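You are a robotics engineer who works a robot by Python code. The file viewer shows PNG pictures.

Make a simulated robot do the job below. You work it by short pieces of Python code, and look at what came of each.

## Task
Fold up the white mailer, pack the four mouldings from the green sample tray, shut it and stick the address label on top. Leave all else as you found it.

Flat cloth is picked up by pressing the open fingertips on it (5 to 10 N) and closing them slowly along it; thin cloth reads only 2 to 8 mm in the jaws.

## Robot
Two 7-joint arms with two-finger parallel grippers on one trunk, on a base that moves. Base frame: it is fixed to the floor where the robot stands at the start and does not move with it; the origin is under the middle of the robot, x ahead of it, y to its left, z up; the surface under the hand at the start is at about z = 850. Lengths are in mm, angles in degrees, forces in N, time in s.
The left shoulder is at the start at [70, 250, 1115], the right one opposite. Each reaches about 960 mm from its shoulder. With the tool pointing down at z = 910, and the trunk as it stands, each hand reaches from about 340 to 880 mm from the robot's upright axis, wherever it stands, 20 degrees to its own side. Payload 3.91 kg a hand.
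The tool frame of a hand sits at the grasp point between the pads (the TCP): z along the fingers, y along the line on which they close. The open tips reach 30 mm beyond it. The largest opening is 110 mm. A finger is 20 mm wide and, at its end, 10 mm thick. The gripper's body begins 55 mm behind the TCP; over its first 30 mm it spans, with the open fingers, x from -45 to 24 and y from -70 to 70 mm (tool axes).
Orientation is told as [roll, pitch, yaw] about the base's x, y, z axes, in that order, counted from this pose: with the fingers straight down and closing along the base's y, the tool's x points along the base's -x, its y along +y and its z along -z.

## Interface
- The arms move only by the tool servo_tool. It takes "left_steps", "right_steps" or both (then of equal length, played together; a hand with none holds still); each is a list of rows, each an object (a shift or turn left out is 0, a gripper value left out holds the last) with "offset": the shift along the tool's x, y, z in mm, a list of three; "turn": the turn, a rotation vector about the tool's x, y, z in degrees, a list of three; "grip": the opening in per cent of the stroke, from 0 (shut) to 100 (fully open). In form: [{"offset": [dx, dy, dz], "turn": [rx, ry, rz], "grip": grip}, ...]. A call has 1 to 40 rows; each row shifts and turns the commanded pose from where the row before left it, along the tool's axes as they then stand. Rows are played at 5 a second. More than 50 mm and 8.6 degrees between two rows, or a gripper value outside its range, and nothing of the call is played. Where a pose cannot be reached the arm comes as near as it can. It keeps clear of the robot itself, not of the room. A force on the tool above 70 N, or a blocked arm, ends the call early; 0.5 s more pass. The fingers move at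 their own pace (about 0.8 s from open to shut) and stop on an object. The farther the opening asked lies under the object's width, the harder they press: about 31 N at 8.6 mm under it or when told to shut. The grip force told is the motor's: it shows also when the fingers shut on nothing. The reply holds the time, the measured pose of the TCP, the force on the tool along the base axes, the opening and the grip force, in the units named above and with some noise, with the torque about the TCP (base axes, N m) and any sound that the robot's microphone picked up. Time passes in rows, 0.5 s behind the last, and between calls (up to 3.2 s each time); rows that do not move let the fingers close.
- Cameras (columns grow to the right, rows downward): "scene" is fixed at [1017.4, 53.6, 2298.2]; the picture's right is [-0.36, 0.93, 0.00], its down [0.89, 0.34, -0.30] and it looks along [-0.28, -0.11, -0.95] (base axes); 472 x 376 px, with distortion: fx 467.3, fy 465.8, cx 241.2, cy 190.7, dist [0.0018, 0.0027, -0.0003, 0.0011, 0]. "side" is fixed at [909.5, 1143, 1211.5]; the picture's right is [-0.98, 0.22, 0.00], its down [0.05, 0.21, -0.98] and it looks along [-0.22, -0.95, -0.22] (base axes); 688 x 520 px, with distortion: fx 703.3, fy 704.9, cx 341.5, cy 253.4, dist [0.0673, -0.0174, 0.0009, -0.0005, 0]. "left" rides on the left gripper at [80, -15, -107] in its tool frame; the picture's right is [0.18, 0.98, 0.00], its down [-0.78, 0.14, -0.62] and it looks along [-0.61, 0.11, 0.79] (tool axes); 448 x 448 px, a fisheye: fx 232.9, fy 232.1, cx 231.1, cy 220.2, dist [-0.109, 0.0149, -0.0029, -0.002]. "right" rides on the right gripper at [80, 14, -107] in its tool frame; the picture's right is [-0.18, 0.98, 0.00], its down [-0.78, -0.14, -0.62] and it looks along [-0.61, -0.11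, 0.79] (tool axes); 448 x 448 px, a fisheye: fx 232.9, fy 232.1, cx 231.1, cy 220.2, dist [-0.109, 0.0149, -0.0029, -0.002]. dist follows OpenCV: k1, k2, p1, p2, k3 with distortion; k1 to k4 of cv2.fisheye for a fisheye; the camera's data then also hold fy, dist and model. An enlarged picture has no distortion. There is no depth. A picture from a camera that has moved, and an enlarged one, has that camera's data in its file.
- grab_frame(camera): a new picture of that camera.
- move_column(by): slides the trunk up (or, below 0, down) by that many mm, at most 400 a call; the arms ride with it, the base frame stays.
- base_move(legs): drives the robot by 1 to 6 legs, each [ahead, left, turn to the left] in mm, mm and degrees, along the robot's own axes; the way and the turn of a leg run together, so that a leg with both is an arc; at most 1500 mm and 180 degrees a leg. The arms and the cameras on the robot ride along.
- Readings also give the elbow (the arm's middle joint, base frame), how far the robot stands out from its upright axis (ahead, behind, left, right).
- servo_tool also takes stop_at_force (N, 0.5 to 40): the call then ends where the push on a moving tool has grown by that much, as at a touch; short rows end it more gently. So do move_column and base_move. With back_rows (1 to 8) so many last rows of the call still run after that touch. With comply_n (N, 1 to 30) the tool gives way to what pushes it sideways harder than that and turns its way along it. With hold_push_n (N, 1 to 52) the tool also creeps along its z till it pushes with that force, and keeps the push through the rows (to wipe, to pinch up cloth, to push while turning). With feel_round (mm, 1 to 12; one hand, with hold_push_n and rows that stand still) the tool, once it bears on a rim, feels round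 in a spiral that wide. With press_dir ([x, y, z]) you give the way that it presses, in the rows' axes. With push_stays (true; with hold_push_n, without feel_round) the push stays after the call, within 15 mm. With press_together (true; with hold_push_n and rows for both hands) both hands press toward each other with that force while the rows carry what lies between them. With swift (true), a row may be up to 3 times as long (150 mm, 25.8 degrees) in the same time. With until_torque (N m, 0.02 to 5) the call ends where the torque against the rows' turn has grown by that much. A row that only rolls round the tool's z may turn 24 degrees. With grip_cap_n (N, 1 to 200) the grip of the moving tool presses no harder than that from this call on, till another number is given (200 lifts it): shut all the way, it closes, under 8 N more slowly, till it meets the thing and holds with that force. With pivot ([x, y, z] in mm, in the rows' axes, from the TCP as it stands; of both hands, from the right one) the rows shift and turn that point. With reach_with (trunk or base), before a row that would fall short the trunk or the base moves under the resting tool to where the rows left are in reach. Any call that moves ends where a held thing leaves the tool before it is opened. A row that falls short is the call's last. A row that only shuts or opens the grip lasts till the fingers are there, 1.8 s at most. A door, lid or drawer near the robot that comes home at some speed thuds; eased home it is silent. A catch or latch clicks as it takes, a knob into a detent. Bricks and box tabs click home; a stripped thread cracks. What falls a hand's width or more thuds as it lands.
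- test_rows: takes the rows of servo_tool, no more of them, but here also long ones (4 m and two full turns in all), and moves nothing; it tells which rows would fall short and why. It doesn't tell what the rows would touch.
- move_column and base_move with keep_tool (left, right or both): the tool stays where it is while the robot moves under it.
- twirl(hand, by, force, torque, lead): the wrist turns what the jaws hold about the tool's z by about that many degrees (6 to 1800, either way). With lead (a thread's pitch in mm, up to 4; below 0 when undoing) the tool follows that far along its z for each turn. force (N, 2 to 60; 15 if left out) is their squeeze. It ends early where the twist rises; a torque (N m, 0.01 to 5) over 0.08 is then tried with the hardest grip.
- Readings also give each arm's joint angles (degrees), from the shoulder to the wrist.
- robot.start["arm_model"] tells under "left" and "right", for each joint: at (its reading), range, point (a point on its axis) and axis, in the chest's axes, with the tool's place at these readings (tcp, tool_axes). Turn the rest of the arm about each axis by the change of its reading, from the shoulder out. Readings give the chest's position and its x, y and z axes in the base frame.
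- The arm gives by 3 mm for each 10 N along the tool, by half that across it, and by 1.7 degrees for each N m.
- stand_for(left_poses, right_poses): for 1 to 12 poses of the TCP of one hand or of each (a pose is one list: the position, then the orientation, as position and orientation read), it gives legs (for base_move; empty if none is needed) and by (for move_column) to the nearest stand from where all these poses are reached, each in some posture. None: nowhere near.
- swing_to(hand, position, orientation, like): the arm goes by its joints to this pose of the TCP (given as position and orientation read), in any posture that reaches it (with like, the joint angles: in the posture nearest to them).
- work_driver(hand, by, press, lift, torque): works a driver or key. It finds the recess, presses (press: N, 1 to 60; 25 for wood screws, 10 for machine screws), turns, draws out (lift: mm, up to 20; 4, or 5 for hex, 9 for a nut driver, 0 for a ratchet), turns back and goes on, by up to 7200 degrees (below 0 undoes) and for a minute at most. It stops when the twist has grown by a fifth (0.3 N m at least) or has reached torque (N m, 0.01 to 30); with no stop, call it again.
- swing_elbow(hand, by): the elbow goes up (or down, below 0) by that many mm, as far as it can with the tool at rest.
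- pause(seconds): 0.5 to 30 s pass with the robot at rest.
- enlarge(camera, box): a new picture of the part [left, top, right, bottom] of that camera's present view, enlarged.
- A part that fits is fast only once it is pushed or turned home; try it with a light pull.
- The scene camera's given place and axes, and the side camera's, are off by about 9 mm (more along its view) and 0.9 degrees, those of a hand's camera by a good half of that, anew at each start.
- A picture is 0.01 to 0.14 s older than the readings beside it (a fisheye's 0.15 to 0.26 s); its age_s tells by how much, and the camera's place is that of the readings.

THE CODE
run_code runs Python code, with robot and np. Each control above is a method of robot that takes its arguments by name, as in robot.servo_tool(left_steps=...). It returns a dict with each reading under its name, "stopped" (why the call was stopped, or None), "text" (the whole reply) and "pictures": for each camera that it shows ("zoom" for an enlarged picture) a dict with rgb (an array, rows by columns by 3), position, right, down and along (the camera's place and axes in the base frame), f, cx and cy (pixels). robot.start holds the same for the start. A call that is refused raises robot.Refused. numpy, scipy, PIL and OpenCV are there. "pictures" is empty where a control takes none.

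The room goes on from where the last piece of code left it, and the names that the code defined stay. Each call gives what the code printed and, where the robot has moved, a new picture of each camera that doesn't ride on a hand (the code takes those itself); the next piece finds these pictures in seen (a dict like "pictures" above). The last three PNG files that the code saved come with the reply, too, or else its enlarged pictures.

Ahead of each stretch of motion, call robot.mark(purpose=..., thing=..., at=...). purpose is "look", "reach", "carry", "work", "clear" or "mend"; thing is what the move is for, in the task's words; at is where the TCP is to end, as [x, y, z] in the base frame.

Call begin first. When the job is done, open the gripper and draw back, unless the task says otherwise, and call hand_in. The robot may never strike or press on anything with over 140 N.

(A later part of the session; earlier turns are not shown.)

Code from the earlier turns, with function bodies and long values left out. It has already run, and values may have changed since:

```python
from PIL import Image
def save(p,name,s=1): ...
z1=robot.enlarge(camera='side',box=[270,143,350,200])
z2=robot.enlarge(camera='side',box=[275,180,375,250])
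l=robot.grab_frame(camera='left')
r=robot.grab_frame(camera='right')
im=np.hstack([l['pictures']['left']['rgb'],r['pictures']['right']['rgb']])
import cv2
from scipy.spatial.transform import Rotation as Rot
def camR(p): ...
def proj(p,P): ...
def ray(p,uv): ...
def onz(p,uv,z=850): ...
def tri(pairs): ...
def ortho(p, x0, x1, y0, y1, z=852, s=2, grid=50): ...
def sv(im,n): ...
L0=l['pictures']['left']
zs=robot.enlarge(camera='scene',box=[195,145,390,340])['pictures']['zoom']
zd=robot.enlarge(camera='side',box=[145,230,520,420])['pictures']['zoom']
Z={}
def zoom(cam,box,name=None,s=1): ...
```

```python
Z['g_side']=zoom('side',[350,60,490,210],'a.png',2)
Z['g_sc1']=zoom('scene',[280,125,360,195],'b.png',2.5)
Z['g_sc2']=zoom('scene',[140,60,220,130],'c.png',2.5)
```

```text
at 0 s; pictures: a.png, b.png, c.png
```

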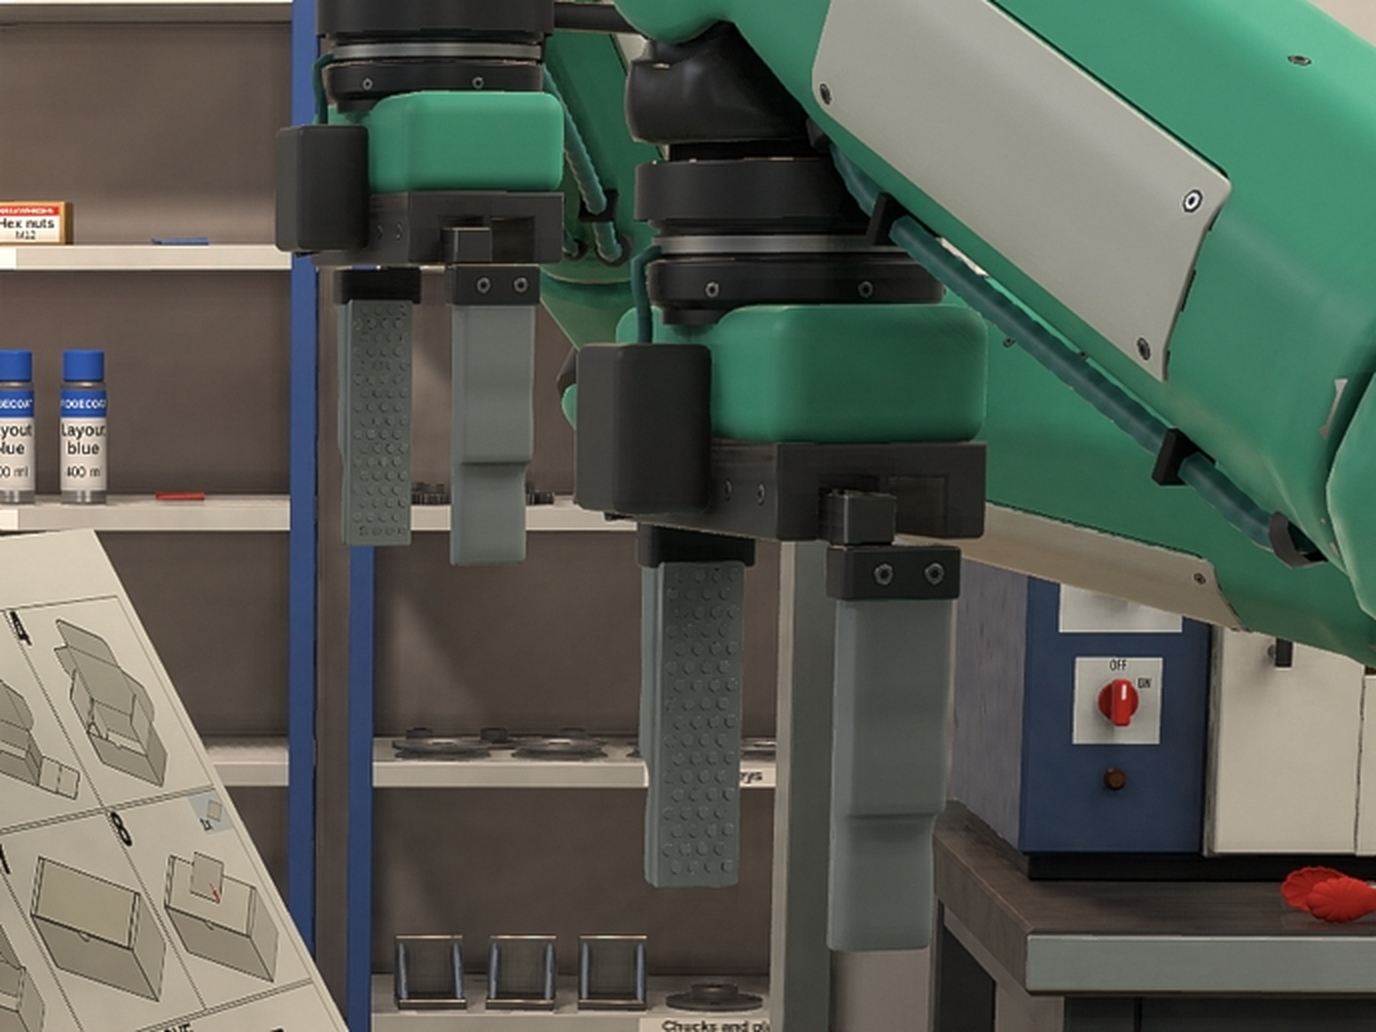

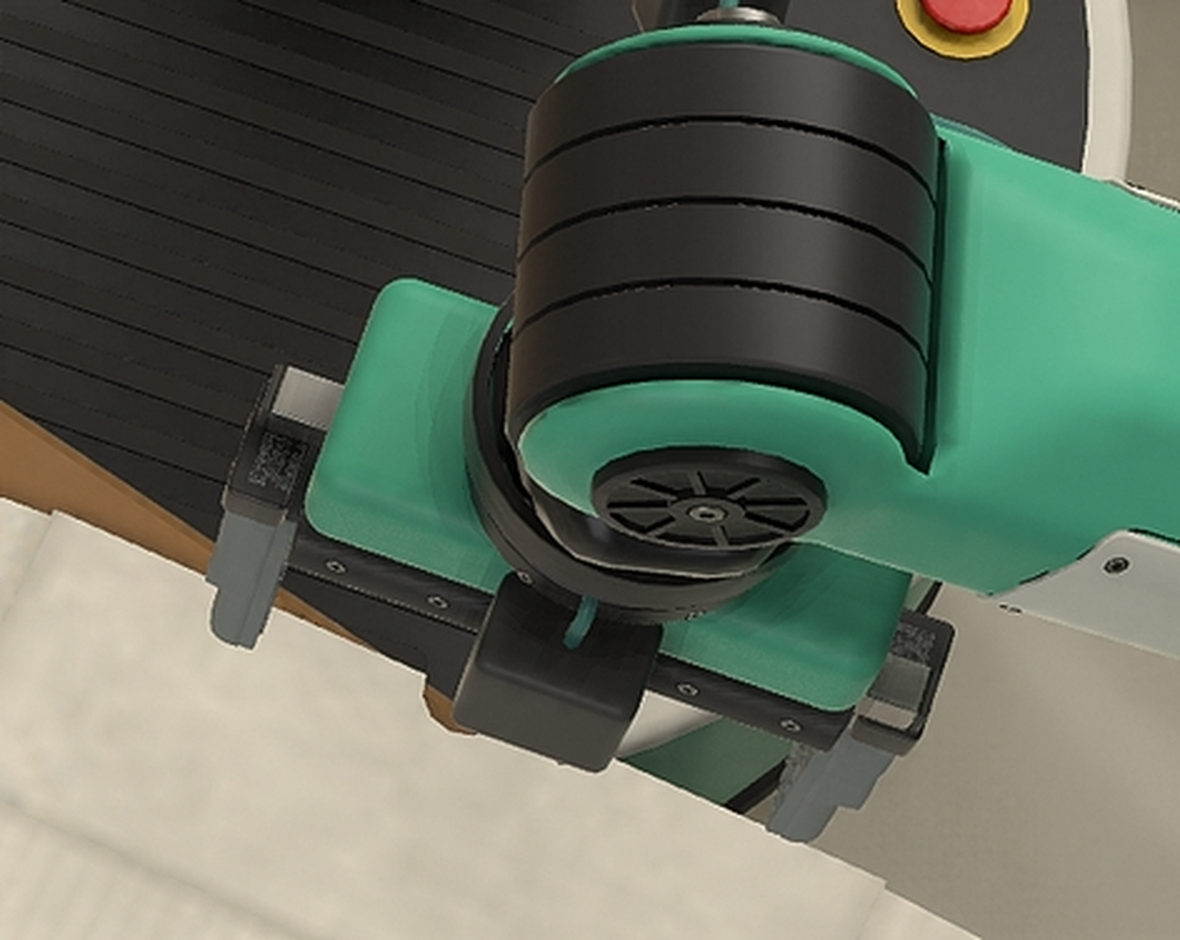

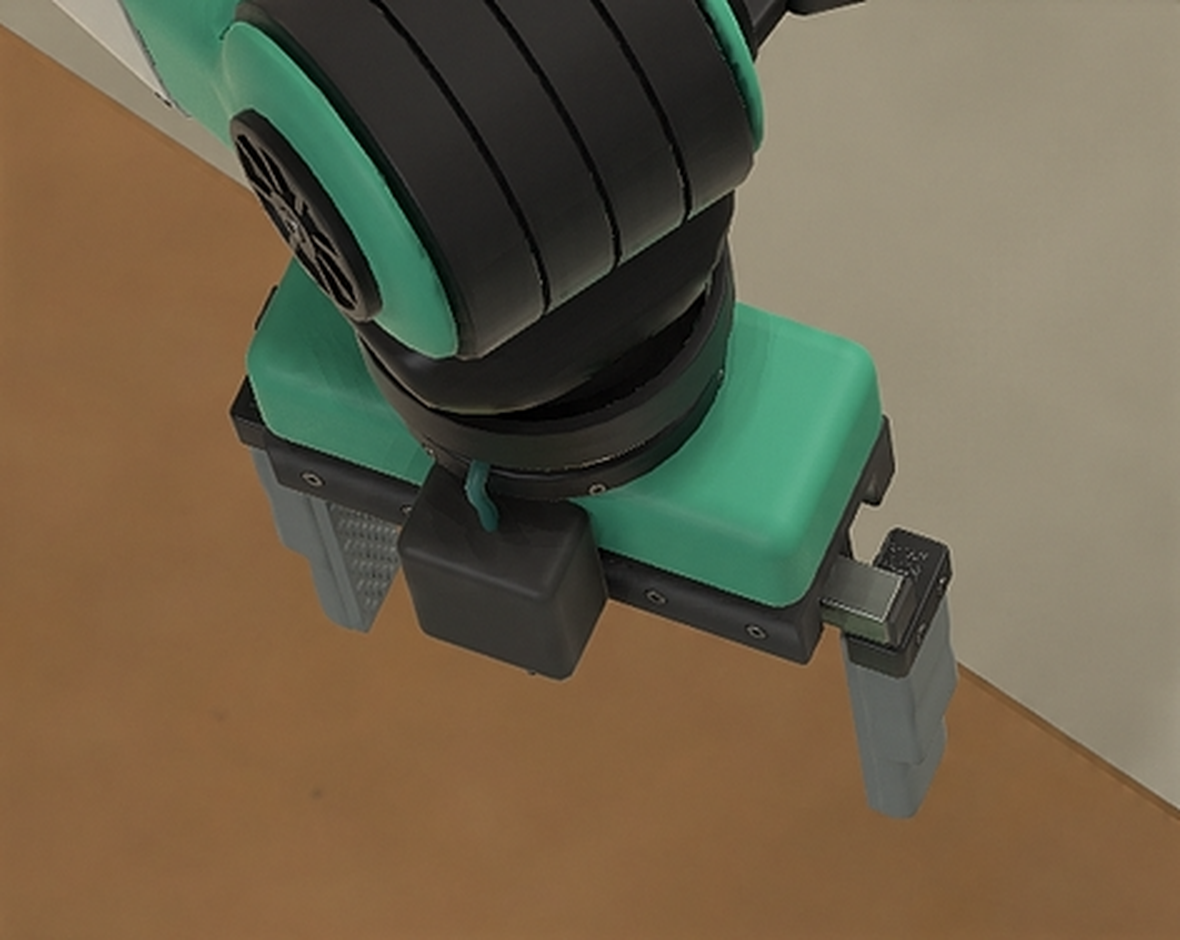

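```python
Z['l1']=zoom('left',[70,50,380,260])
Z['r1']=zoom('right',[190,70,448,260])
Z['lf1']=zoom('left',[120,140,200,220]); Z['lf2']=zoom('left',[285,170,365,250])
Z['rf1']=zoom('right',[100,165,180,245]); Z['rf2']=zoom('right',[275,140,355,220])
sv(ortho(Z['l1'],360,900,-250,400,s=2,grid=0),'a.png')
sv(ortho(Z['r1'],360,900,-250,400,s=2,grid=0),'b.png')
im=np.vstack([np.hstack([Z['lf1']['rgb'],Z['lf2']['rgb']]),np.hstack([Z['rf1']['rgb'],Z['rf2']['rgb']])])
sv(im,'c.png'); print(im.shape)
for k in ('l1','lf1'): print({kk:(v if kk!='rgb' else v.shape) for kk,v in Z[k].items()})
```

```text
(896, 896, 3)
{'position': array([ 450.2,   95. , 1209.8]), 'right': array([-1.784e-01,  9.840e-01,  3.000e-04]), 'down': array([0.7761, 0.1404, 0.6148]), 'along': array([ 0.6049,  0.1098, -0.7886]), 'f': 129.6, 'cx': 277.7, 'cy': 277.7, 'age_s': 0.225, 'rgb': (448, 448, 3)}
{'position': array([ 450.2,   95. , 1209.8]), 'right': array([-1.784e-01,  9.840e-01,  3.000e-04]), 'down': array([0.7761, 0.1404, 0.6148]), 'along': array([ 0.6049,  0.1098, -0.7886]), 'f': 1029.4, 'cx': 586.1, 'cy': 436.5, 'age_s': 0.225, 'rgb': (448, 448, 3)}
at 0 s; pictures: a.png, b.png, c.png
```

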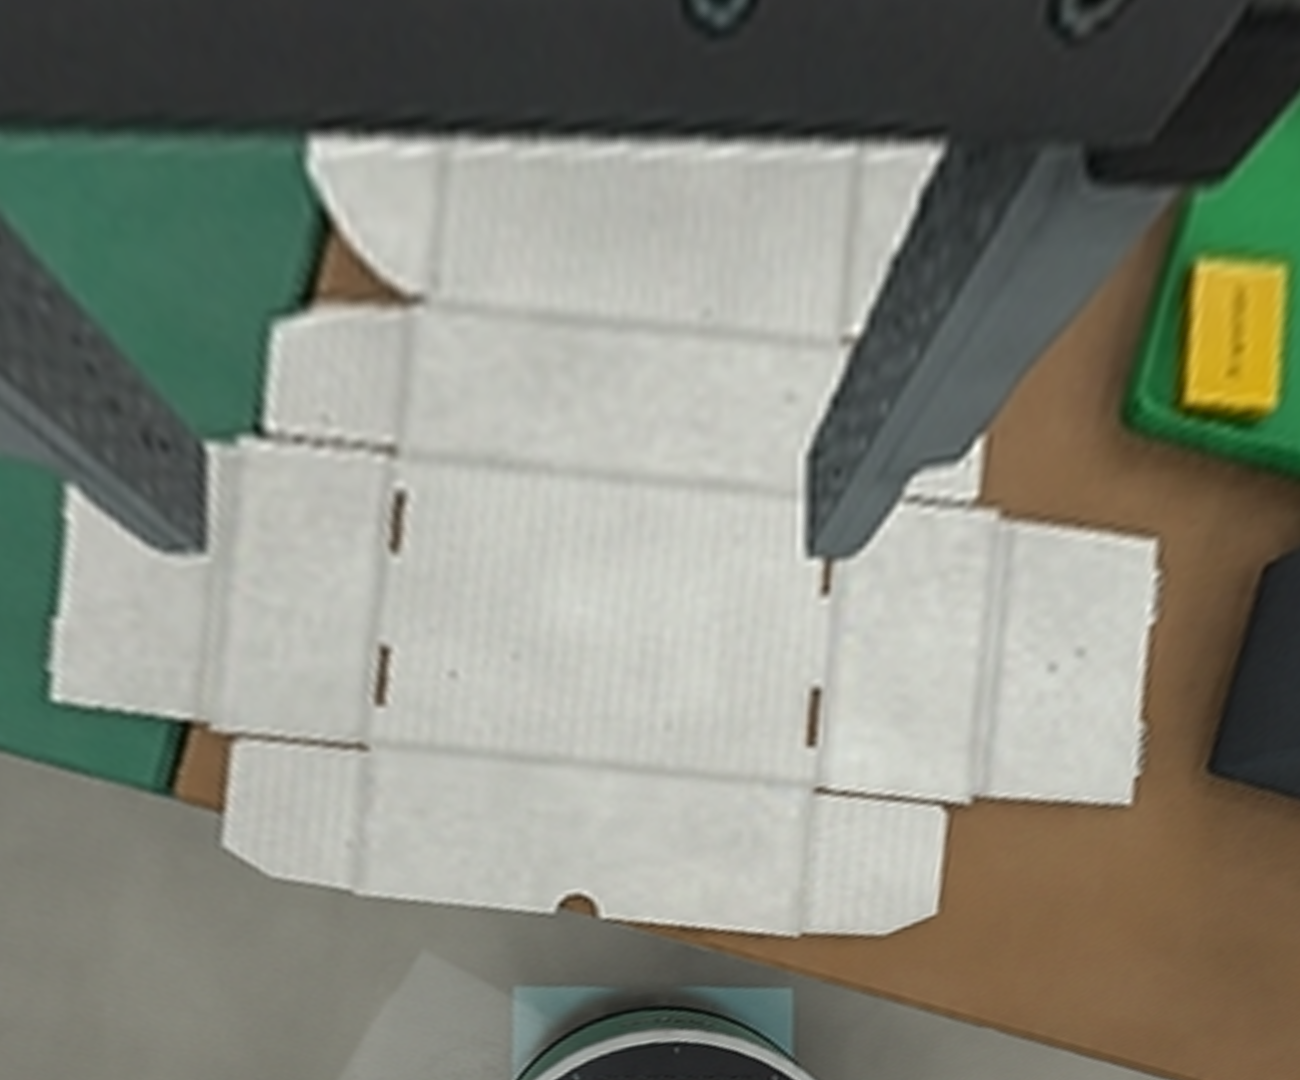

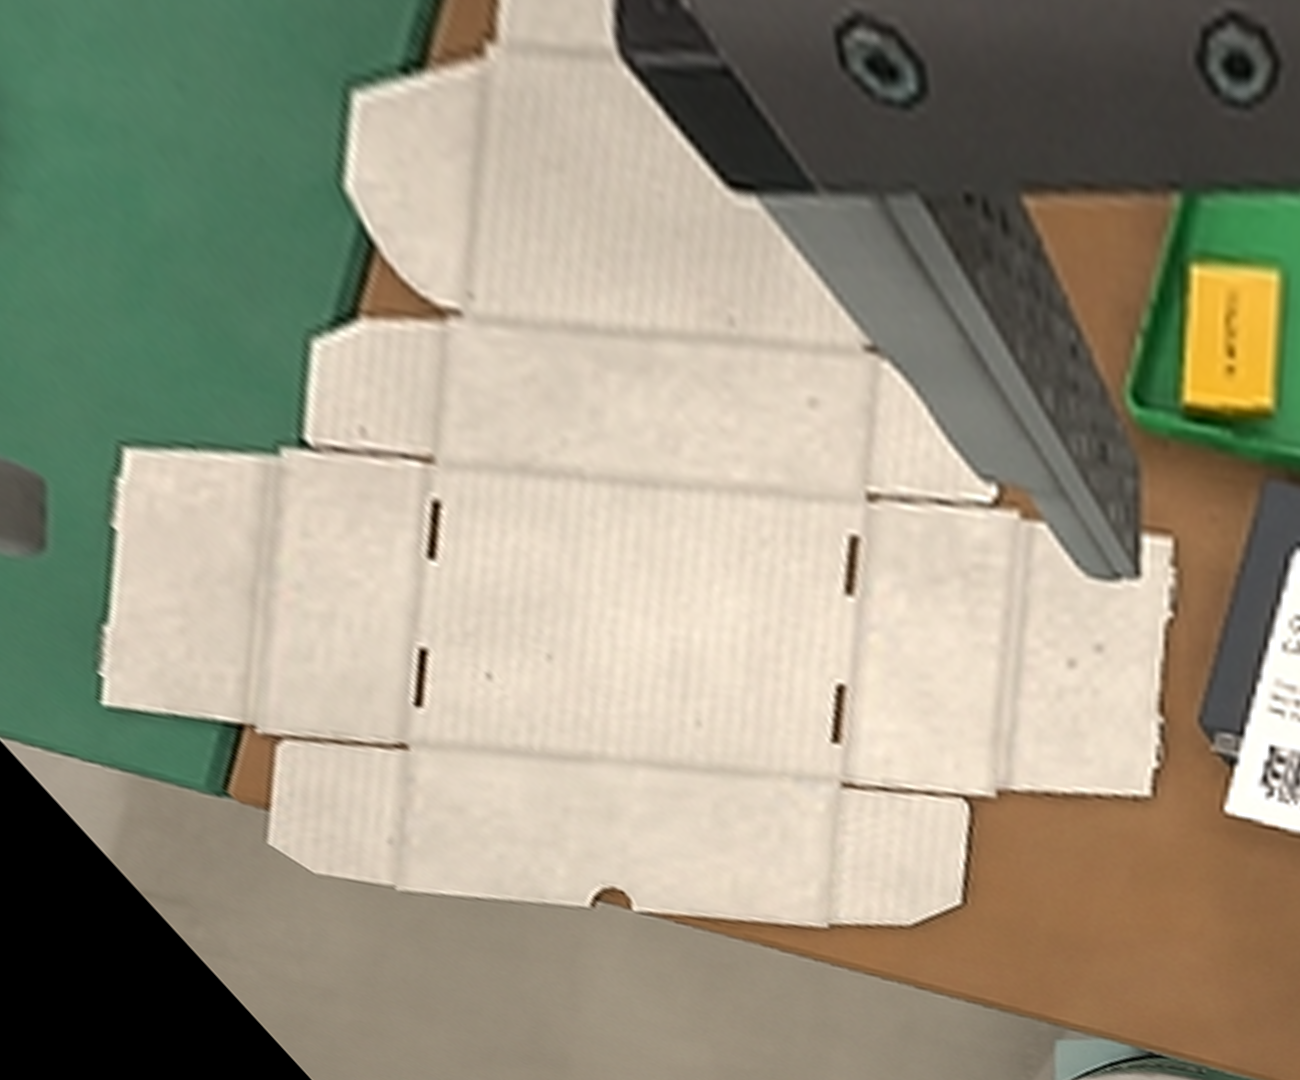

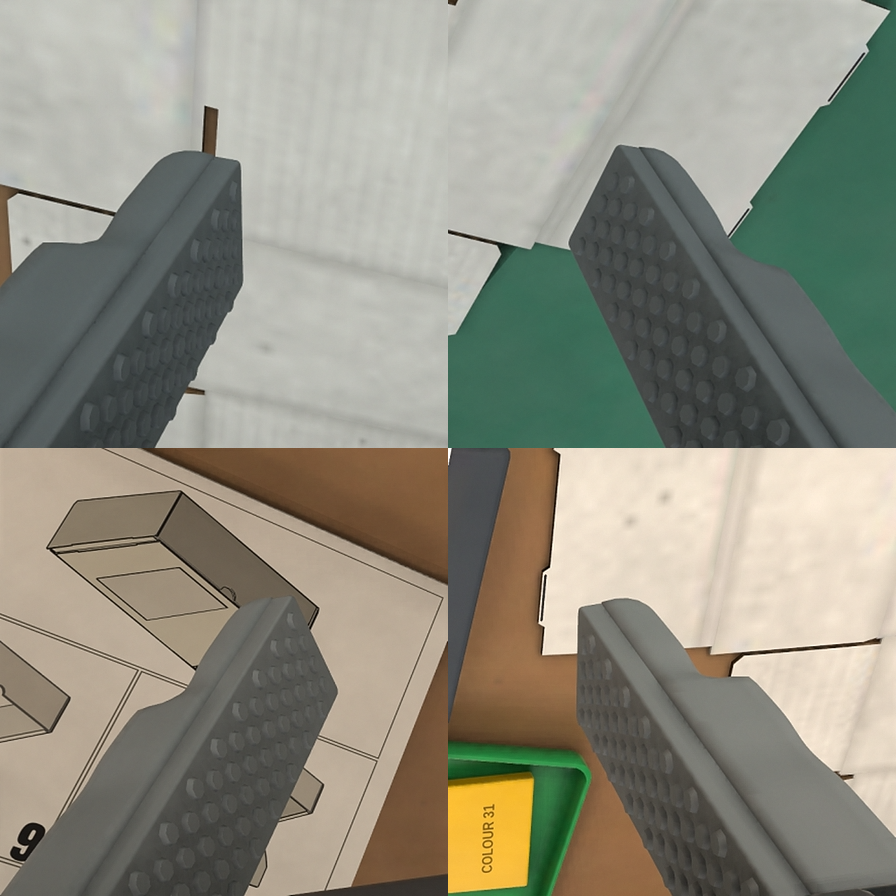

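```python
from scipy.optimize import least_squares
T0=np.diag([-1.,1,-1])
def Rof(o): return Rot.from_euler('xyz',o,degrees=True).as_matrix()@T0
def oof(R): return Rot.from_matrix(R@T0.T).as_euler('xyz',degrees=True)
S=robot.start
pose0={h:(np.array(S[h+'_position']),Rof(S[h+'_orientation'])) for h in ('left','right')}
def o2uv(p,cr,x1=900,y1=400,s=2,z=852): return proj(p,np.array([x1-cr[1]/s,y1-cr[0]/s,z]))
# features: name -> ortho px per camera
F={
 'sLR':dict(scene=(445,478),left=(398,522),side=(361,506),right=(433,529)),
 'sLF':dict(scene=(432,628),left=(383,675),side=(347,655),right=(420,677)),
 'sRR':dict(scene=(870,513),side=(769,541),right=(851,565)),
 'sRF':dict(scene=(857,664),left=(814,717),side=(756,689),right=(838,714)),
 'iLR':dict(scene=(128,397),side=(52,423),right=(123,449)),
 'iLF':dict(scene=(107,657),left=(52,700),side=(32,684),right=(103,705)),
 'iRR':dict(scene=(1196,485),left=(1158,541),side=(1081,513),right=(1172,537)),
 'iRF':dict(scene=(1174,746),left=(1132,804),side=(1058,769),right=(1151,795)),
 'k1':dict(scene=(1093,612),left=(1052,667),side=(982,637),right=(1072,663)),
 'k2':dict(scene=(1121,597),left=(1080,653),side=(1008,623),right=(1099,648)),
 'k3':dict(scene=(501,627),left=(453,674),side=(415,654),right=(489,676)),
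 'k4':dict(scene=(746,267),left=(707,312),side=(654,297),right=(731,321)),
 'k5':dict(scene=(371,378),left=(325,419),side=(291,407),right=(362,430)),
 'k6':dict(scene=(871,75),side=(776,107)),
 'eLF':dict(scene=(279,797),left=(223,845),side=(197,822),right=(268,843)),
 'eRF':dict(scene=(984,856),left=(938,912),side=(875,880),right=(963,903)),
 'dL':dict(scene=(358,34),side=(279,65),right=(353,94)),
}
src=dict(scene=zs,left=Z['l1'],side=zd,right=Z['r1'])
OBS=[]  # cam, pic, uv, target(name or xyz), sigma(mm)
for n,d in F.items():
    for c,cr in d.items(): OBS.append((c,src[c],o2uv(src[c],cr),n,0.7))
def tp(h,v): return pose0[h][0]+pose0[h][1]@np.array(v,float)
def us(uv,s): return ((uv[0]+.5)/s-.5,(uv[1]+.5)/s-.5)
for k,h,y,a,b in [('lf1','left',-55,(240,161),(243,281)),('lf2','left',55,(172,146),(121,243)),('rf1','right',-55,(292,149),(338,244)),('rf2','right',55,(131,159),(129,270))]:
    OBS.append((h,Z[k],a,tp(h,(10,y,30)),0.5)); OBS.append((h,Z[k],b,tp(h,(-10,y,30)),0.5))
for h,v,uv in [('left',(10,-55,30),(738,886)),('left',(-10,-55,30),(657,886)),('left',(-10,55,30),(829,948)),('right',(10,-55,30),(410,544)),('right',(-10,-55,30),(352,545)),('right',(-10,55,30),(451,563))]:
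    OBS.append(('side',Z['g_side'],us(uv,2),tp(h,v),1.0))
for k,h,v,uv in [('g_sc1','left',(-10,-55,30),(253,648)),('g_sc1','left',(-10,55,30),(768,829)),('g_sc2','right',(-10,-55,30),(368,631)),('g_sc2','right',(-10,55,30),(870,809))]:
    OBS.append(('scene',Z[k],us(uv,2.5),tp(h,v),1.0))
CAMS=['scene','side','left','right']
def corr(p,c6):
    q=dict(p); R=camR(p); q['position']=p['position']+R.T@c6[:3]
    R2=Rot.from_rotvec(np.radians(c6[3:])).as_matrix()@R
    q['right'],q['down'],q['along']=R2
    return q
names=list(F)
def solveBA(zprior=(853,5)):
    P0=np.array([onz(*[(o[1],o[2]) for o in OBS if isinstance(o[3],str) and o[3]==n][-1])[:2] for n in names])
    def res(x):
        C=dict(zip(CAMS,x[:24].reshape(4,6))); z=x[24]; P=x[25:].reshape(-1,2); r=[]
        for c,p,uv,t,sg in OBS:
            q=corr(p,C[c]); X=np.r_[P[names.index(t)],z] if isinstance(t,str) else t
            r+=list(np.cross(X-q['position'],ray(q,uv))/sg)
        for c in CAMS:
            k=1 if c in('scene','side') else .55
            r+=list(C[c]/(k*np.array([6,6,10,.6,.6,.6])))
        r.append((z-zprior[0])/zprior[1])
        return np.array(r)
    s=least_squares(res,np.r_[np.zeros(24),853,P0.ravel()])
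    return s
s=solveBA()
CAL=dict(zip(CAMS,s.x[:24].reshape(4,6)))
np.set_printoptions(precision=2,suppress=True,linewidth=150)
print(CAL,s.x[24],s.cost)
print(dict(zip(names,s.x[25:].reshape(-1,2))))
rr=s.fun[:3*len(OBS)].reshape(-1,3); print(np.linalg.norm(rr,axis=1))
print(np.sqrt(np.diag(np.linalg.inv(s.jac.T@s.jac)))[24:30])
```

```text
{'scene': array([ 7.87, -5.07,  6.34, -0.27, -0.55, -0.3 ]), 'side': array([-1.14, -0.45, 16.96, -0.46,  0.06, -0.09]), 'left': array([-6.43,  3.6 ,  8.4 , -0.16,  0.08,  0.45]), 'right': array([ 3.2 ,  3.95, -1.  ,  0.08, -0.17, -0.33])} 853.5367784949004 27.666305765540855
{'sLR': array([643.2 , 192.86]), 'sLF': array([568.23, 199.86]), 'sRR': array([624.15, -18.92]), 'sRF': array([549.  , -12.11]), 'iLR': array([684.99, 350.91]), 'iLF': array([554.86, 361.86]), 'iRR': array([ 637.26, -181.43]), 'iRF': array([ 507.22, -169.87]), 'k1': array([ 574.39, -129.98]), 'k2': array([ 581.6, -143.8]), 'k3': array([568.69, 165.32]), 'k4': array([747.75,  41.73]), 'k5': array([693.4 , 229.06]), 'k6': array([843.49, -21.29]), 'eLF': array([484.47, 277.24]), 'eRF': array([452.78, -74.47]), 'dL': array([865.06, 234.43])}
[0.18 0.15 0.29 0.44 0.15 0.17 0.39 0.31 0.47 0.2  0.3  0.08 0.1  0.2  0.27 0.33 0.61 0.57 0.81 0.68 0.46 0.35 0.29 0.56 0.23 0.73 0.25 0.11 0.15
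 0.31 0.22 0.45 0.39 0.72 0.15 0.35 0.21 0.31 0.2  0.34 0.57 0.53 0.12 0.17 0.35 0.19 0.36 0.5  0.5  0.46 0.68 0.74 0.44 0.54 0.4  0.41 0.37 1.03
 1.48 1.16 0.4  0.33 0.77 0.91 1.85 1.55 1.02 0.85 1.11 0.71 0.77 1.26 0.64 0.98 0.89 0.5  0.55 1.38 0.45 0.7  1.32]
[0.68 0.74 0.82 0.68 0.82 0.65]
at 0 s; pictures: none, as the robot has not moved
```

```python
def cz(cam,box): return corr(robot.enlarge(camera=cam,box=box)['pictures']['zoom'],CAL[cam])
def cf(cam): return corr(robot.grab_frame(camera=cam)['pictures'][cam],CAL[cam])
BOX=dict(c=np.array([596.1,90.4]),yaw=-5.2,z=850.5)
def Rz(a): return Rot.from_euler('z',a,degrees=True).as_matrix()
def B(u,v=None,w=None):
    P=np.asarray(u,float) if v is None else np.array([u,v,w],float)
    return P@Rz(BOX['yaw']).T+np.r_[BOX['c'],BOX['z']]
def Binv(P): return (np.asarray(P,float)-np.r_[BOX['c'],BOX['z']])@Rz(BOX['yaw'])
def orthoB(p,u0,u1,v0,v1,w=3,s=3,grid=20):
    H=int((u1-u0)*s); W=int((v1-v0)*s)
    U,V=np.meshgrid(u1-np.arange(H)/s,v1-np.arange(W)/s,indexing='ij')
    uv=proj(p,B(np.stack([U,V,np.full_like(U,w)],-1))).astype(np.float32)
    im=cv2.remap(p['rgb'],uv[...,0],uv[...,1],cv2.INTER_CUBIC)
    if grid:
        ov=im.copy()
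        for x in range(int(np.ceil(u0/grid))*grid,int(u1)+1,grid):
            r=int(round((u1-x)*s)); cv2.line(ov,(0,r),(W,r),(0,0,255),1)
            for I in (im,ov): cv2.putText(I,str(x),(2,r-2),0,0.45,(255,0,0),1)
        for y in range(int(np.ceil(v0/grid))*grid,int(v1)+1,grid):
            c=int(round((v1-y)*s)); cv2.line(ov,(c,0),(c,H),(0,0,255),1)
            for I in (im,ov): cv2.putText(I,str(y),(c+2,12),0,0.45,(255,0,0),1)
        im=(0.8*im+0.2*ov).astype(np.uint8)
    return im
def zoomat(cam,P,rad):
    p=corr(robot.grab_frame(camera=cam)['pictures'][cam],CAL[cam])
    c=proj(p,P); d=np.linalg.norm(P-p['position']); r=rad*p['f']/d
    H,W=p['rgb'].shape[:2]; ry=r*H/W
    box=[max(0,c[0]-r),max(0,c[1]-ry),min(W,c[0]+r),min(H,c[1]+ry)]
    return cz(cam,[int(round(b)) for b in box])
p=zoomat('scene',B(0,160,0),200); sv(orthoB(p,-160,160,0,300,s=4),'a.png')
p=zoomat('scene',B(240,60,0),230); sv(orthoB(p,60,380,-60,220,s=4),'b.png')
p=cz('scene',[90,100,400,376]); sv(orthoB(p,-260,460,-560,420,w=0,s=1.4,grid=50),'c.png')
```

```text
at 0 s; pictures: a.png, b.png, c.png
```

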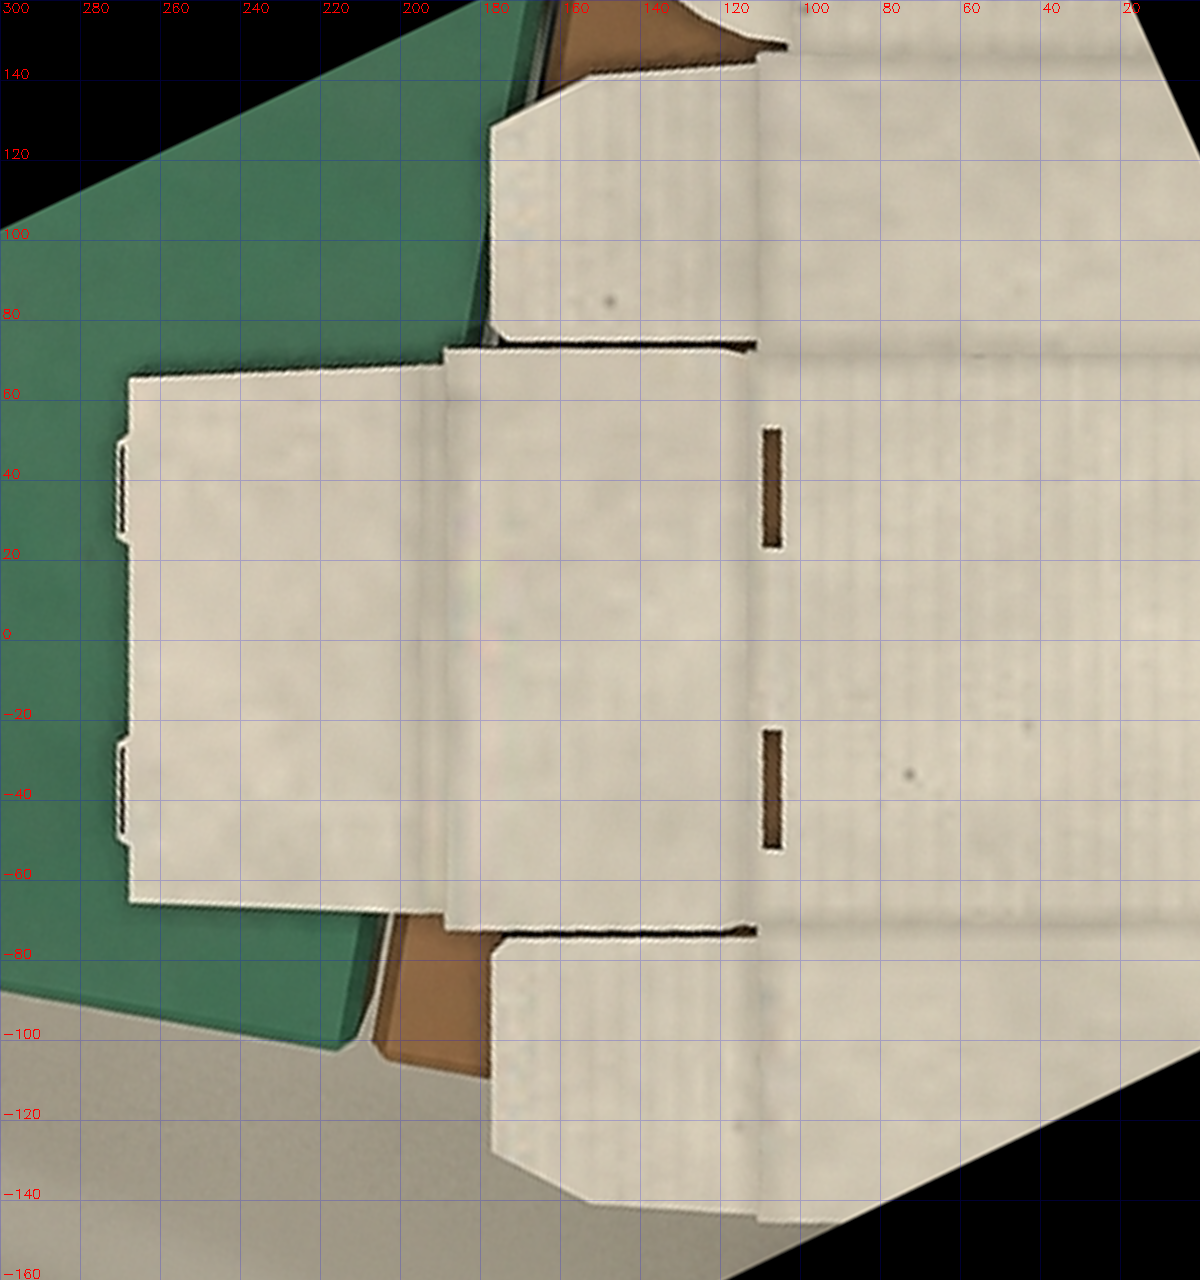

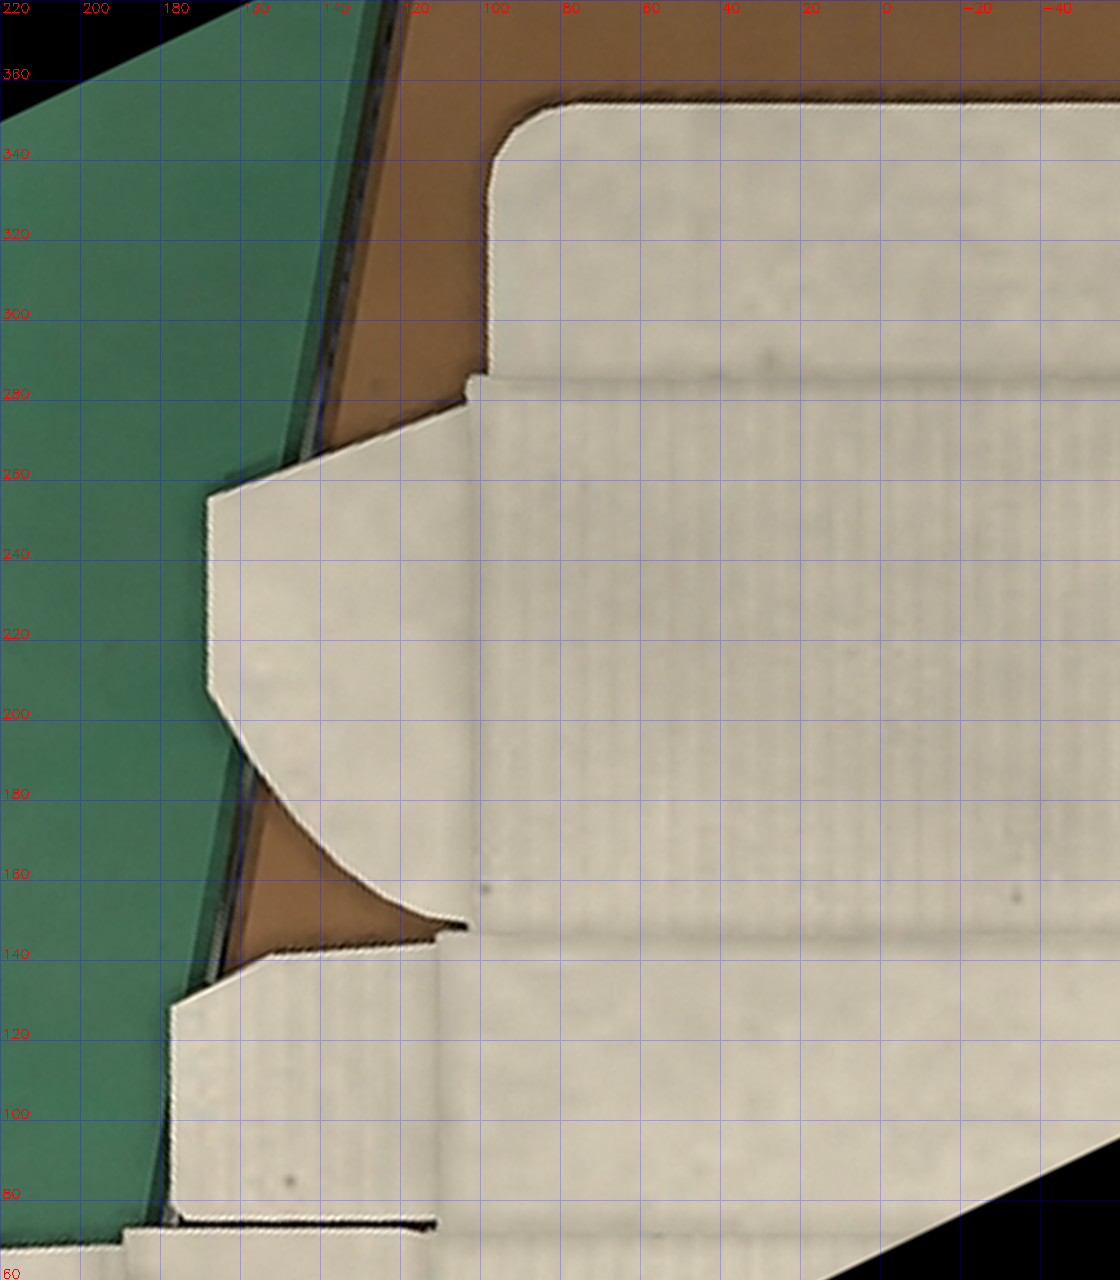

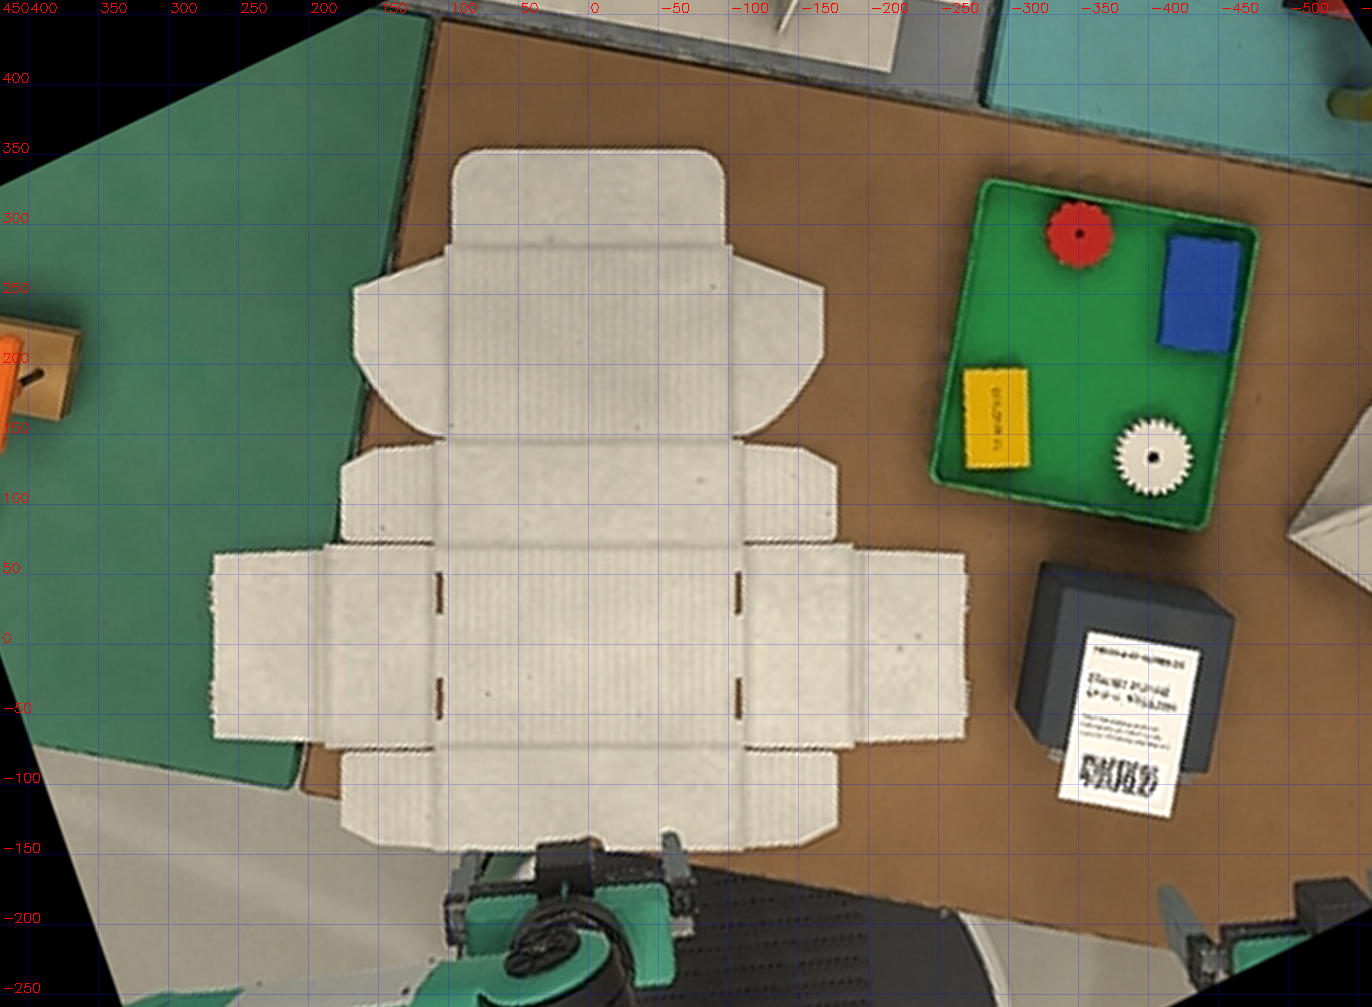

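```python
from scipy.spatial.transform import Slerp
def unit(v): v=np.asarray(v,float); return v/np.linalg.norm(v)
def Rzy(z,y):
    z=unit(z); y=np.asarray(y,float); y=unit(y-z*(y@z)); return np.column_stack([np.cross(y,z),y,z])
def RB(z,y): return Rz(BOX['yaw'])@Rzy(z,y)      # tool axes given in box frame
def pose_pt(P,R,t=(0,0,30)): return (np.asarray(P,float)-R@np.array(t,float),R)   # tool point t at P
CUR={h:pose0[h] for h in pose0}; LAST=dict(S)
def meas(h,r=None):
    r=r or LAST; return (np.array(r[h+'_position'],float),Rof(r[h+'_orientation']))
def interp(a,b,t):
    rv=Rot.from_matrix(a[1].T@b[1]).as_rotvec()
    return (a[0]+(b[0]-a[0])*t,a[1]@Rot.from_rotvec(rv*t).as_matrix())
def dist(a,b): return np.linalg.norm(a[0]-b[0]),np.degrees(Rot.from_matrix(a[1].T@b[1]).magnitude())
def seq(start,wps,v=40,w=7.5):
    """wps: list of (pose,grip[,mm per row]); returns list of (pose,grip), one for each row"""
    out=[]; a=start
    for wp in wps:
        b,g=wp[0],wp[1]; vv=wp[2] if len(wp)>2 else v
        d,an=dist(a,b); n=max(1,int(np.ceil(max(d/vv,an/w)-1e-6)))
        out+=[(interp(a,b,(i+1)/n),g) for i in range(n)]; a=b
    return out
def flow(start,wps,n=None,v=42,w=7.5,rnd=0.35):
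    """rounded path through the via poses, eased at both ends"""
    P=[start]+[x[0] for x in wps]; G=[x[1] for x in wps]
    c=[max(dist(P[i],P[i+1])[0]/v,dist(P[i],P[i+1])[1]/w,1e-3) for i in range(len(P)-1)]
    s=np.r_[0,np.cumsum(c)]
    def lin(t):
        i=int(np.clip(np.searchsorted(s,t)-1,0,len(c)-1)); return interp(P[i],P[i+1],(t-s[i])/c[i]),i
    def at(t):
        p,i=lin(t)
        for k in range(1,len(P)-1):
            h=min(rnd*min(c[k-1],c[k]),1.5)
            if abs(t-s[k])<h:
                q=(t-s[k]+h)/(2*h); p=interp(interp(lin(s[k]-h)[0],P[k],q),interp(P[k],lin(s[k]+h)[0],q),q)
        return p,G[i]
    if n is None: n=int(np.ceil(s[-1]))+2
    wt=np.ones(n)
    if n>=4: wt[0]=wt[-1]=0.35; wt[1]=wt[-2]=0.75
    return [at(t) for t in np.cumsum(wt)/wt.sum()*s[-1]]
def torows(start,ps):
    rows=[]; a=start
    for b,g in ps:
        r={'offset':[round(float(x),3) for x in a[1].T@(b[0]-a[0])],'turn':[round(float(x),4) for x in np.degrees(Rot.from_matrix(a[1].T@b[1]).as_rotvec())]}
        if g is not None: r['grip']=float(g)
        rows.append(r); a=b
    return rows
def show(r,hands=('left','right')):
    print('t',r.get('time'),'stopped:',r.get('stopped'))
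    for h in hands:
        p,R=meas(h,r); 
        print(h,'tcp',p,'ori',r[h+'_orientation'],'tipB',Binv(p+R[:,2]*30),'F',r[h+'_contact_force'],'T',r[h+'_wrist_torque'],'gap',r[h+'_finger_gap'],'gf',r[h+'_gripper_force'])
        print('   j',r[h+'_joint angles'],'elbow',r[h+'_elbow'])
    known=('time','left_','right_','trunk travel','robot x','stands out','chest ')
    for ln in r['text'].split('\n'):
        if ln.strip() and not ln.startswith(known): print('  >>',ln)
def go(left=None,right=None,quiet=False,**kw):
    global LAST
    D={h:list(x) for h,x in (('left',left),('right',right)) if x}
    n=max(len(x) for x in D.values())
    for h in D: D[h]+= [D[h][-1]]*(n-len(D[h]))
    for i in range(0,n,40):
        a={h+'_steps':torows(CUR[h],D[h][i:i+40]) for h in D}
        r=robot.servo_tool(**a,**kw); LAST=r
        for h in D:
            CUR[h]=meas(h,r) if (r['stopped'] or 'hold_push_n' in kw or 'comply_n' in kw) else D[h][i:i+40][-1][0]
        if r['stopped']: break
    if not quiet: show(r,tuple(D))
    return r
def test(left=None,right=None):
    a={h+'_steps':torows(CUR[h],x) for h,x in (('left',left),('right',right)) if x}
    r=robot.test_rows(**a); print(r['text']); return r
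def mark(purpose,thing,pose): robot.mark(purpose=purpose,thing=thing,at=[round(float(x),1) for x in (pose[0] if isinstance(pose,tuple) else pose)])
Rdown=RB((0,0,-1),(0,1,0)); R45=RB((1,0,-1),(0,1,0))
def fw(th,r=56,v=92):  # front wall: upper tip corner on an arc about the crease
    t=np.radians(th); return pose_pt(B(-71.5-r*np.cos(t),v,1.5+r*np.sin(t)),R45,(-10,0,30))
pre=pose_pt(B(-175,92,30),R45,(-10,0,30)); un=pose_pt(B(-136,92,-14),R45,(-10,0,30))
test(left=[(pre,0),(un,0),(fw(30),0),(fw(60),0),(fw(90),0),(fw(125),0)])
test(right=[(pose_pt(B(10,-45,60),Rdown),70),(pose_pt(B(10,-45,3),Rdown),70)])
# height of the green bench: its corner in the scene and side views
print(robot.start['text'][-300:])
```

```text
left hand would fall short: row 1, 2, 3 (row 1: joint 4 at its end (1 is at the shoulder); short by 79.0 mm and 14.0 degrees; another posture of the arm reaches the last pose; with reach_with the robot looks for a place from which the rows are in reach)
every row is in reach
.7, -70.5, 115.2, -121.4]
right_elbow: [303.7, -564.7, 1191.5]
trunk travel left (down, up): [-550.0, 390.0]
robot x, y, heading: [2.6, 4.2, 0.1]
stands out: [580.0, 290.0, 507.0, 647.0]
chest position: [4.5, -0.5, 1114.2]
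chest axes: [[1.0, 0.0, -0.0039], [0.0, 1.0, 0.0007], [0.0039, -0.0007, 1.0]]
at 0 s; pictures: scene, side
```

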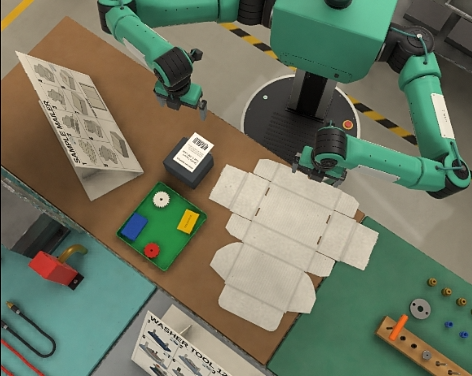

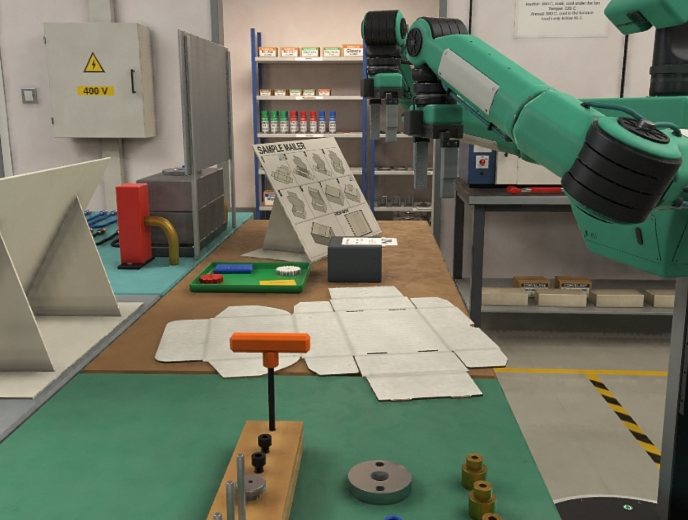

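```python
AM=S['arm_model']
def chest(r=None):
    r=r or LAST; return np.array(r['chest position'],float),np.array(r['chest axes'],float).T
def fk(h,q,dz=0,ch=None):
    m=AM[h]; R=np.eye(3); t=np.zeros(3); pts=[]; axs=[]
    for i in range(7):
        a=np.array(m['axis'][i]); p=np.array(m['point'][i])
        pts.append(R@p+t); axs.append(R@a)
        Ri=Rot.from_rotvec(unit(a)*np.radians(q[i]-m['at'][i])).as_matrix()
        t=t+R@(p-Ri@p); R=R@Ri
    c,Rc=ch or chest(); c=c+np.array([0,0,dz])
    return Rc@(R@np.array(m['tcp'])+t)+c, Rc@R@np.array(m['tool_axes']).T, np.array(pts)@Rc.T+c, np.array(axs)@Rc.T
print(fk('left',S['left_joint angles'])[:3]); 
def ik(h,pose,q0,dz=0,ch=None,it=80):
    rg=np.array(AM[h]['range']); q=np.array(q0,float); mid=rg.mean(1); hw=(rg[:,1]-rg[:,0])/2
    for k in range(it):
        p,R,pts,axs=fk(h,q,dz,ch)
        e=np.r_[(pose[0]-p)/200,Rot.from_matrix(pose[1]@R.T).as_rotvec()]
        J=np.vstack([np.cross(axs,p-pts).T/200,axs.T])
        Jp=J.T@np.linalg.inv(J@J.T+1e-4*np.eye(6))
        g=-((q-mid)/hw)**7*0.3
        dq=Jp@e+(np.eye(7)-Jp@J)@g*(k<it-10)
        dq*=min(1,0.25/np.abs(dq).max())
        q=np.clip(q+np.degrees(dq),rg[:,0],rg[:,1])
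    p,R,pts,axs=fk(h,q,dz,ch)
    return q,dist((p,R),pose),pts
def chk(h,poses,dz=0,q=None,ch=None):
    q=q if q is not None else LAST[h+'_joint angles']; rg=np.array(AM[h]['range'])
    for ps in poses:
        q,e,pts=ik(h,ps,q,dz,ch,it=50)
        print(np.round(q),'err %.0f %.0f'%e,'margin %.0f'%np.minimum(q-rg[:,0],rg[:,1]-q).min(),'elbowB',np.round(Binv(pts[3])),'wristB',np.round(Binv(pts[5])))
    return q
for dz in (0,120,200):
    print(dz); chk('left',[pre,un,fw(60),fw(125)],dz)
    chk('left',[pose_pt(B(275,120,0),Rdown)],dz); chk('right',[pose_pt(B(10,-45,3),Rdown),pose_pt(B(275,-120,0),Rdown),pose_pt(B(290,-350,0),Rdown),pose_pt(B(250,-440,0),Rdown)],dz)
```

```text
(array([ 527.77,  109.96, 1104.54]), array([[-1.,  0.,  0.],
       [ 0.,  1., -0.],
       [-0., -0., -1.]]), array([[  70.1 ,  174.7 , 1114.57],
       [  70.1 ,  250.3 , 1114.52],
       [ 174.96,  308.61, 1117.64],
       [ 428.02,  429.08, 1133.88],
       [ 472.55,  330.96, 1186.93],
       [ 527.02,  110.13, 1294.54],
       [ 527.26,  110.11, 1239.54]]))
0
[  78.   60. -102.  144. -158.   87.  -87.] err 74 10 margin 0 elbowB [-357.  466.  216.] wristB [-283.  108.  157.]
[  70.   57. -100.  144. -163.   82.  -90.] err 5 1 margin 0 elbowB [-351.  456.  182.] wristB [-295.   93.  132.]
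[  83.   57.  -97.  143. -148.   81.  -93.] err 0 0 margin 1 elbowB [-333.  454.  231.] wristB [-262.   92.  198.]
[  85.   53.  -97.  133. -145.   75.  -96.] err 0 0 margin 11 elbowB [-314.  443.  238.] wristB [-202.   92.  196.]
[  87.   -4.  -82.    2.  -99.   87. -172.] err 44 8 margin 0 elbowB [-138.  102.  243.] wristB [231. 119. 220.]
[  92.   10.  -99.   82.  -86.   81. -103.] err 0 0 margin 33 elbowB [ -93. -397.  277.] wristB [ 10. -45. 223.]
[  87.  -13.  -96.    2.  -84.   87. -160.] err 44 1 margin 0 elbowB [-120. -243.  240.] wristB [ 234. -134.  221.]
[  55.  -23. -100.    2.  -90.   87. -172.] err 547 38 margin 0 elbowB [-215. -186.   56.] wristB [  55.  -22. -138.]
[  17.  -23. -100.    2.  -91.   88. -172.] err 958 72 margin 0 elbowB [-405. -203.  -81.] wristB [-315.  -56. -409.]
120
[  60.   57. -107.  143. -164.   82.  -84.] err 53 16 margin 0 elbowB [-367.  452.  261.] wristB [-342.   91.  184.]
[  61.   53. -110.  134. -164.   75.  -82.] err 53 16 margin 0 elbowB [-348.  439.  255.] wristB [-303.   90.  140.]
[  65.   54. -101.  135. -164.   75.  -90.] err 14 4 margin 0 elbowB [-343.  445.  278.] wristB [-262.   92.  199.]
[  67.   51.  -98.  126. -163.   70.  -93.] err 0 0 margin 1 elbowB [-323.  432.  279.] wristB [-202.   92.  196.]
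[  78.   -4.  -82.    2. -101.   78. -172.] err 61 7 margin 0 elbowB [-146.  102.  302.] wristB [215. 117. 221.]
[  79.    8.  -99.   77.  -98.   77. -105.] err 0 0 margin 31 elbowB [-100. -389.  307.] wristB [ 10. -45. 223.]
[  78.   -4.  -94.   19.  -91.   78. -151.] err 65 1 margin 17 elbowB [-111. -302.  300.] wristB [ 214. -141.  222.]
[  78.    3.  -91.    2.  -89.   78. -172.] err 32 4 margin 0 elbowB [-103. -355.  299.] wristB [ 259. -352.  220.]
[  79.  -23.  -95.    2.  -94.   86. -172.] err 419 24 margin 0 elbowB [-157. -180.  314.] wristB [167. -12. 249.]
200
[  55.   53. -113.  135. -164.   78.  -79.] err 81 25 margin 0 elbowB [-362.  438.  313.] wristB [-346.   88.  193.]
[  63.   47. -122.  125. -164.   72.  -70.] err 75 24 margin 0 elbowB [-314.  412.  323.] wristB [-307.   86.  146.]
[  62.   51. -109.  127. -164.   71.  -82.] err 44 14 margin 0 elbowB [-333.  430.  334.] wristB [-265.   90.  203.]
[  62.   48. -103.  118. -164.   65.  -87.] err 26 9 margin 0 elbowB [-318.  418.  329.] wristB [-203.   91.  197.]
[  72.   -4.  -82.    2. -102.   73. -172.] err 84 7 margin 0 elbowB [-157.  100.  342.] wristB [194. 115. 224.]
[  71.    6.  -99.   70. -104.   73. -107.] err 0 0 margin 29 elbowB [-115. -376.  333.] wristB [ 10. -45. 223.]
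[  72.   -5.  -93.   16.  -94.   74. -152.] err 88 1 margin 14 elbowB [-124. -294.  338.] wristB [ 195. -146.  223.]
[  72.   10.  -90.   17.  -91.   73. -164.] err 59 4 margin 8 elbowB [-113. -405.  339.] wristB [ 235. -353.  221.]
[  71.   18.  -89.   19.  -91.   72. -166.] err 19 8 margin 6 elbowB [-119. -456.  339.] wristB [ 232. -439.  220.]
at 0 s; pictures: none, as the robot has not moved
```

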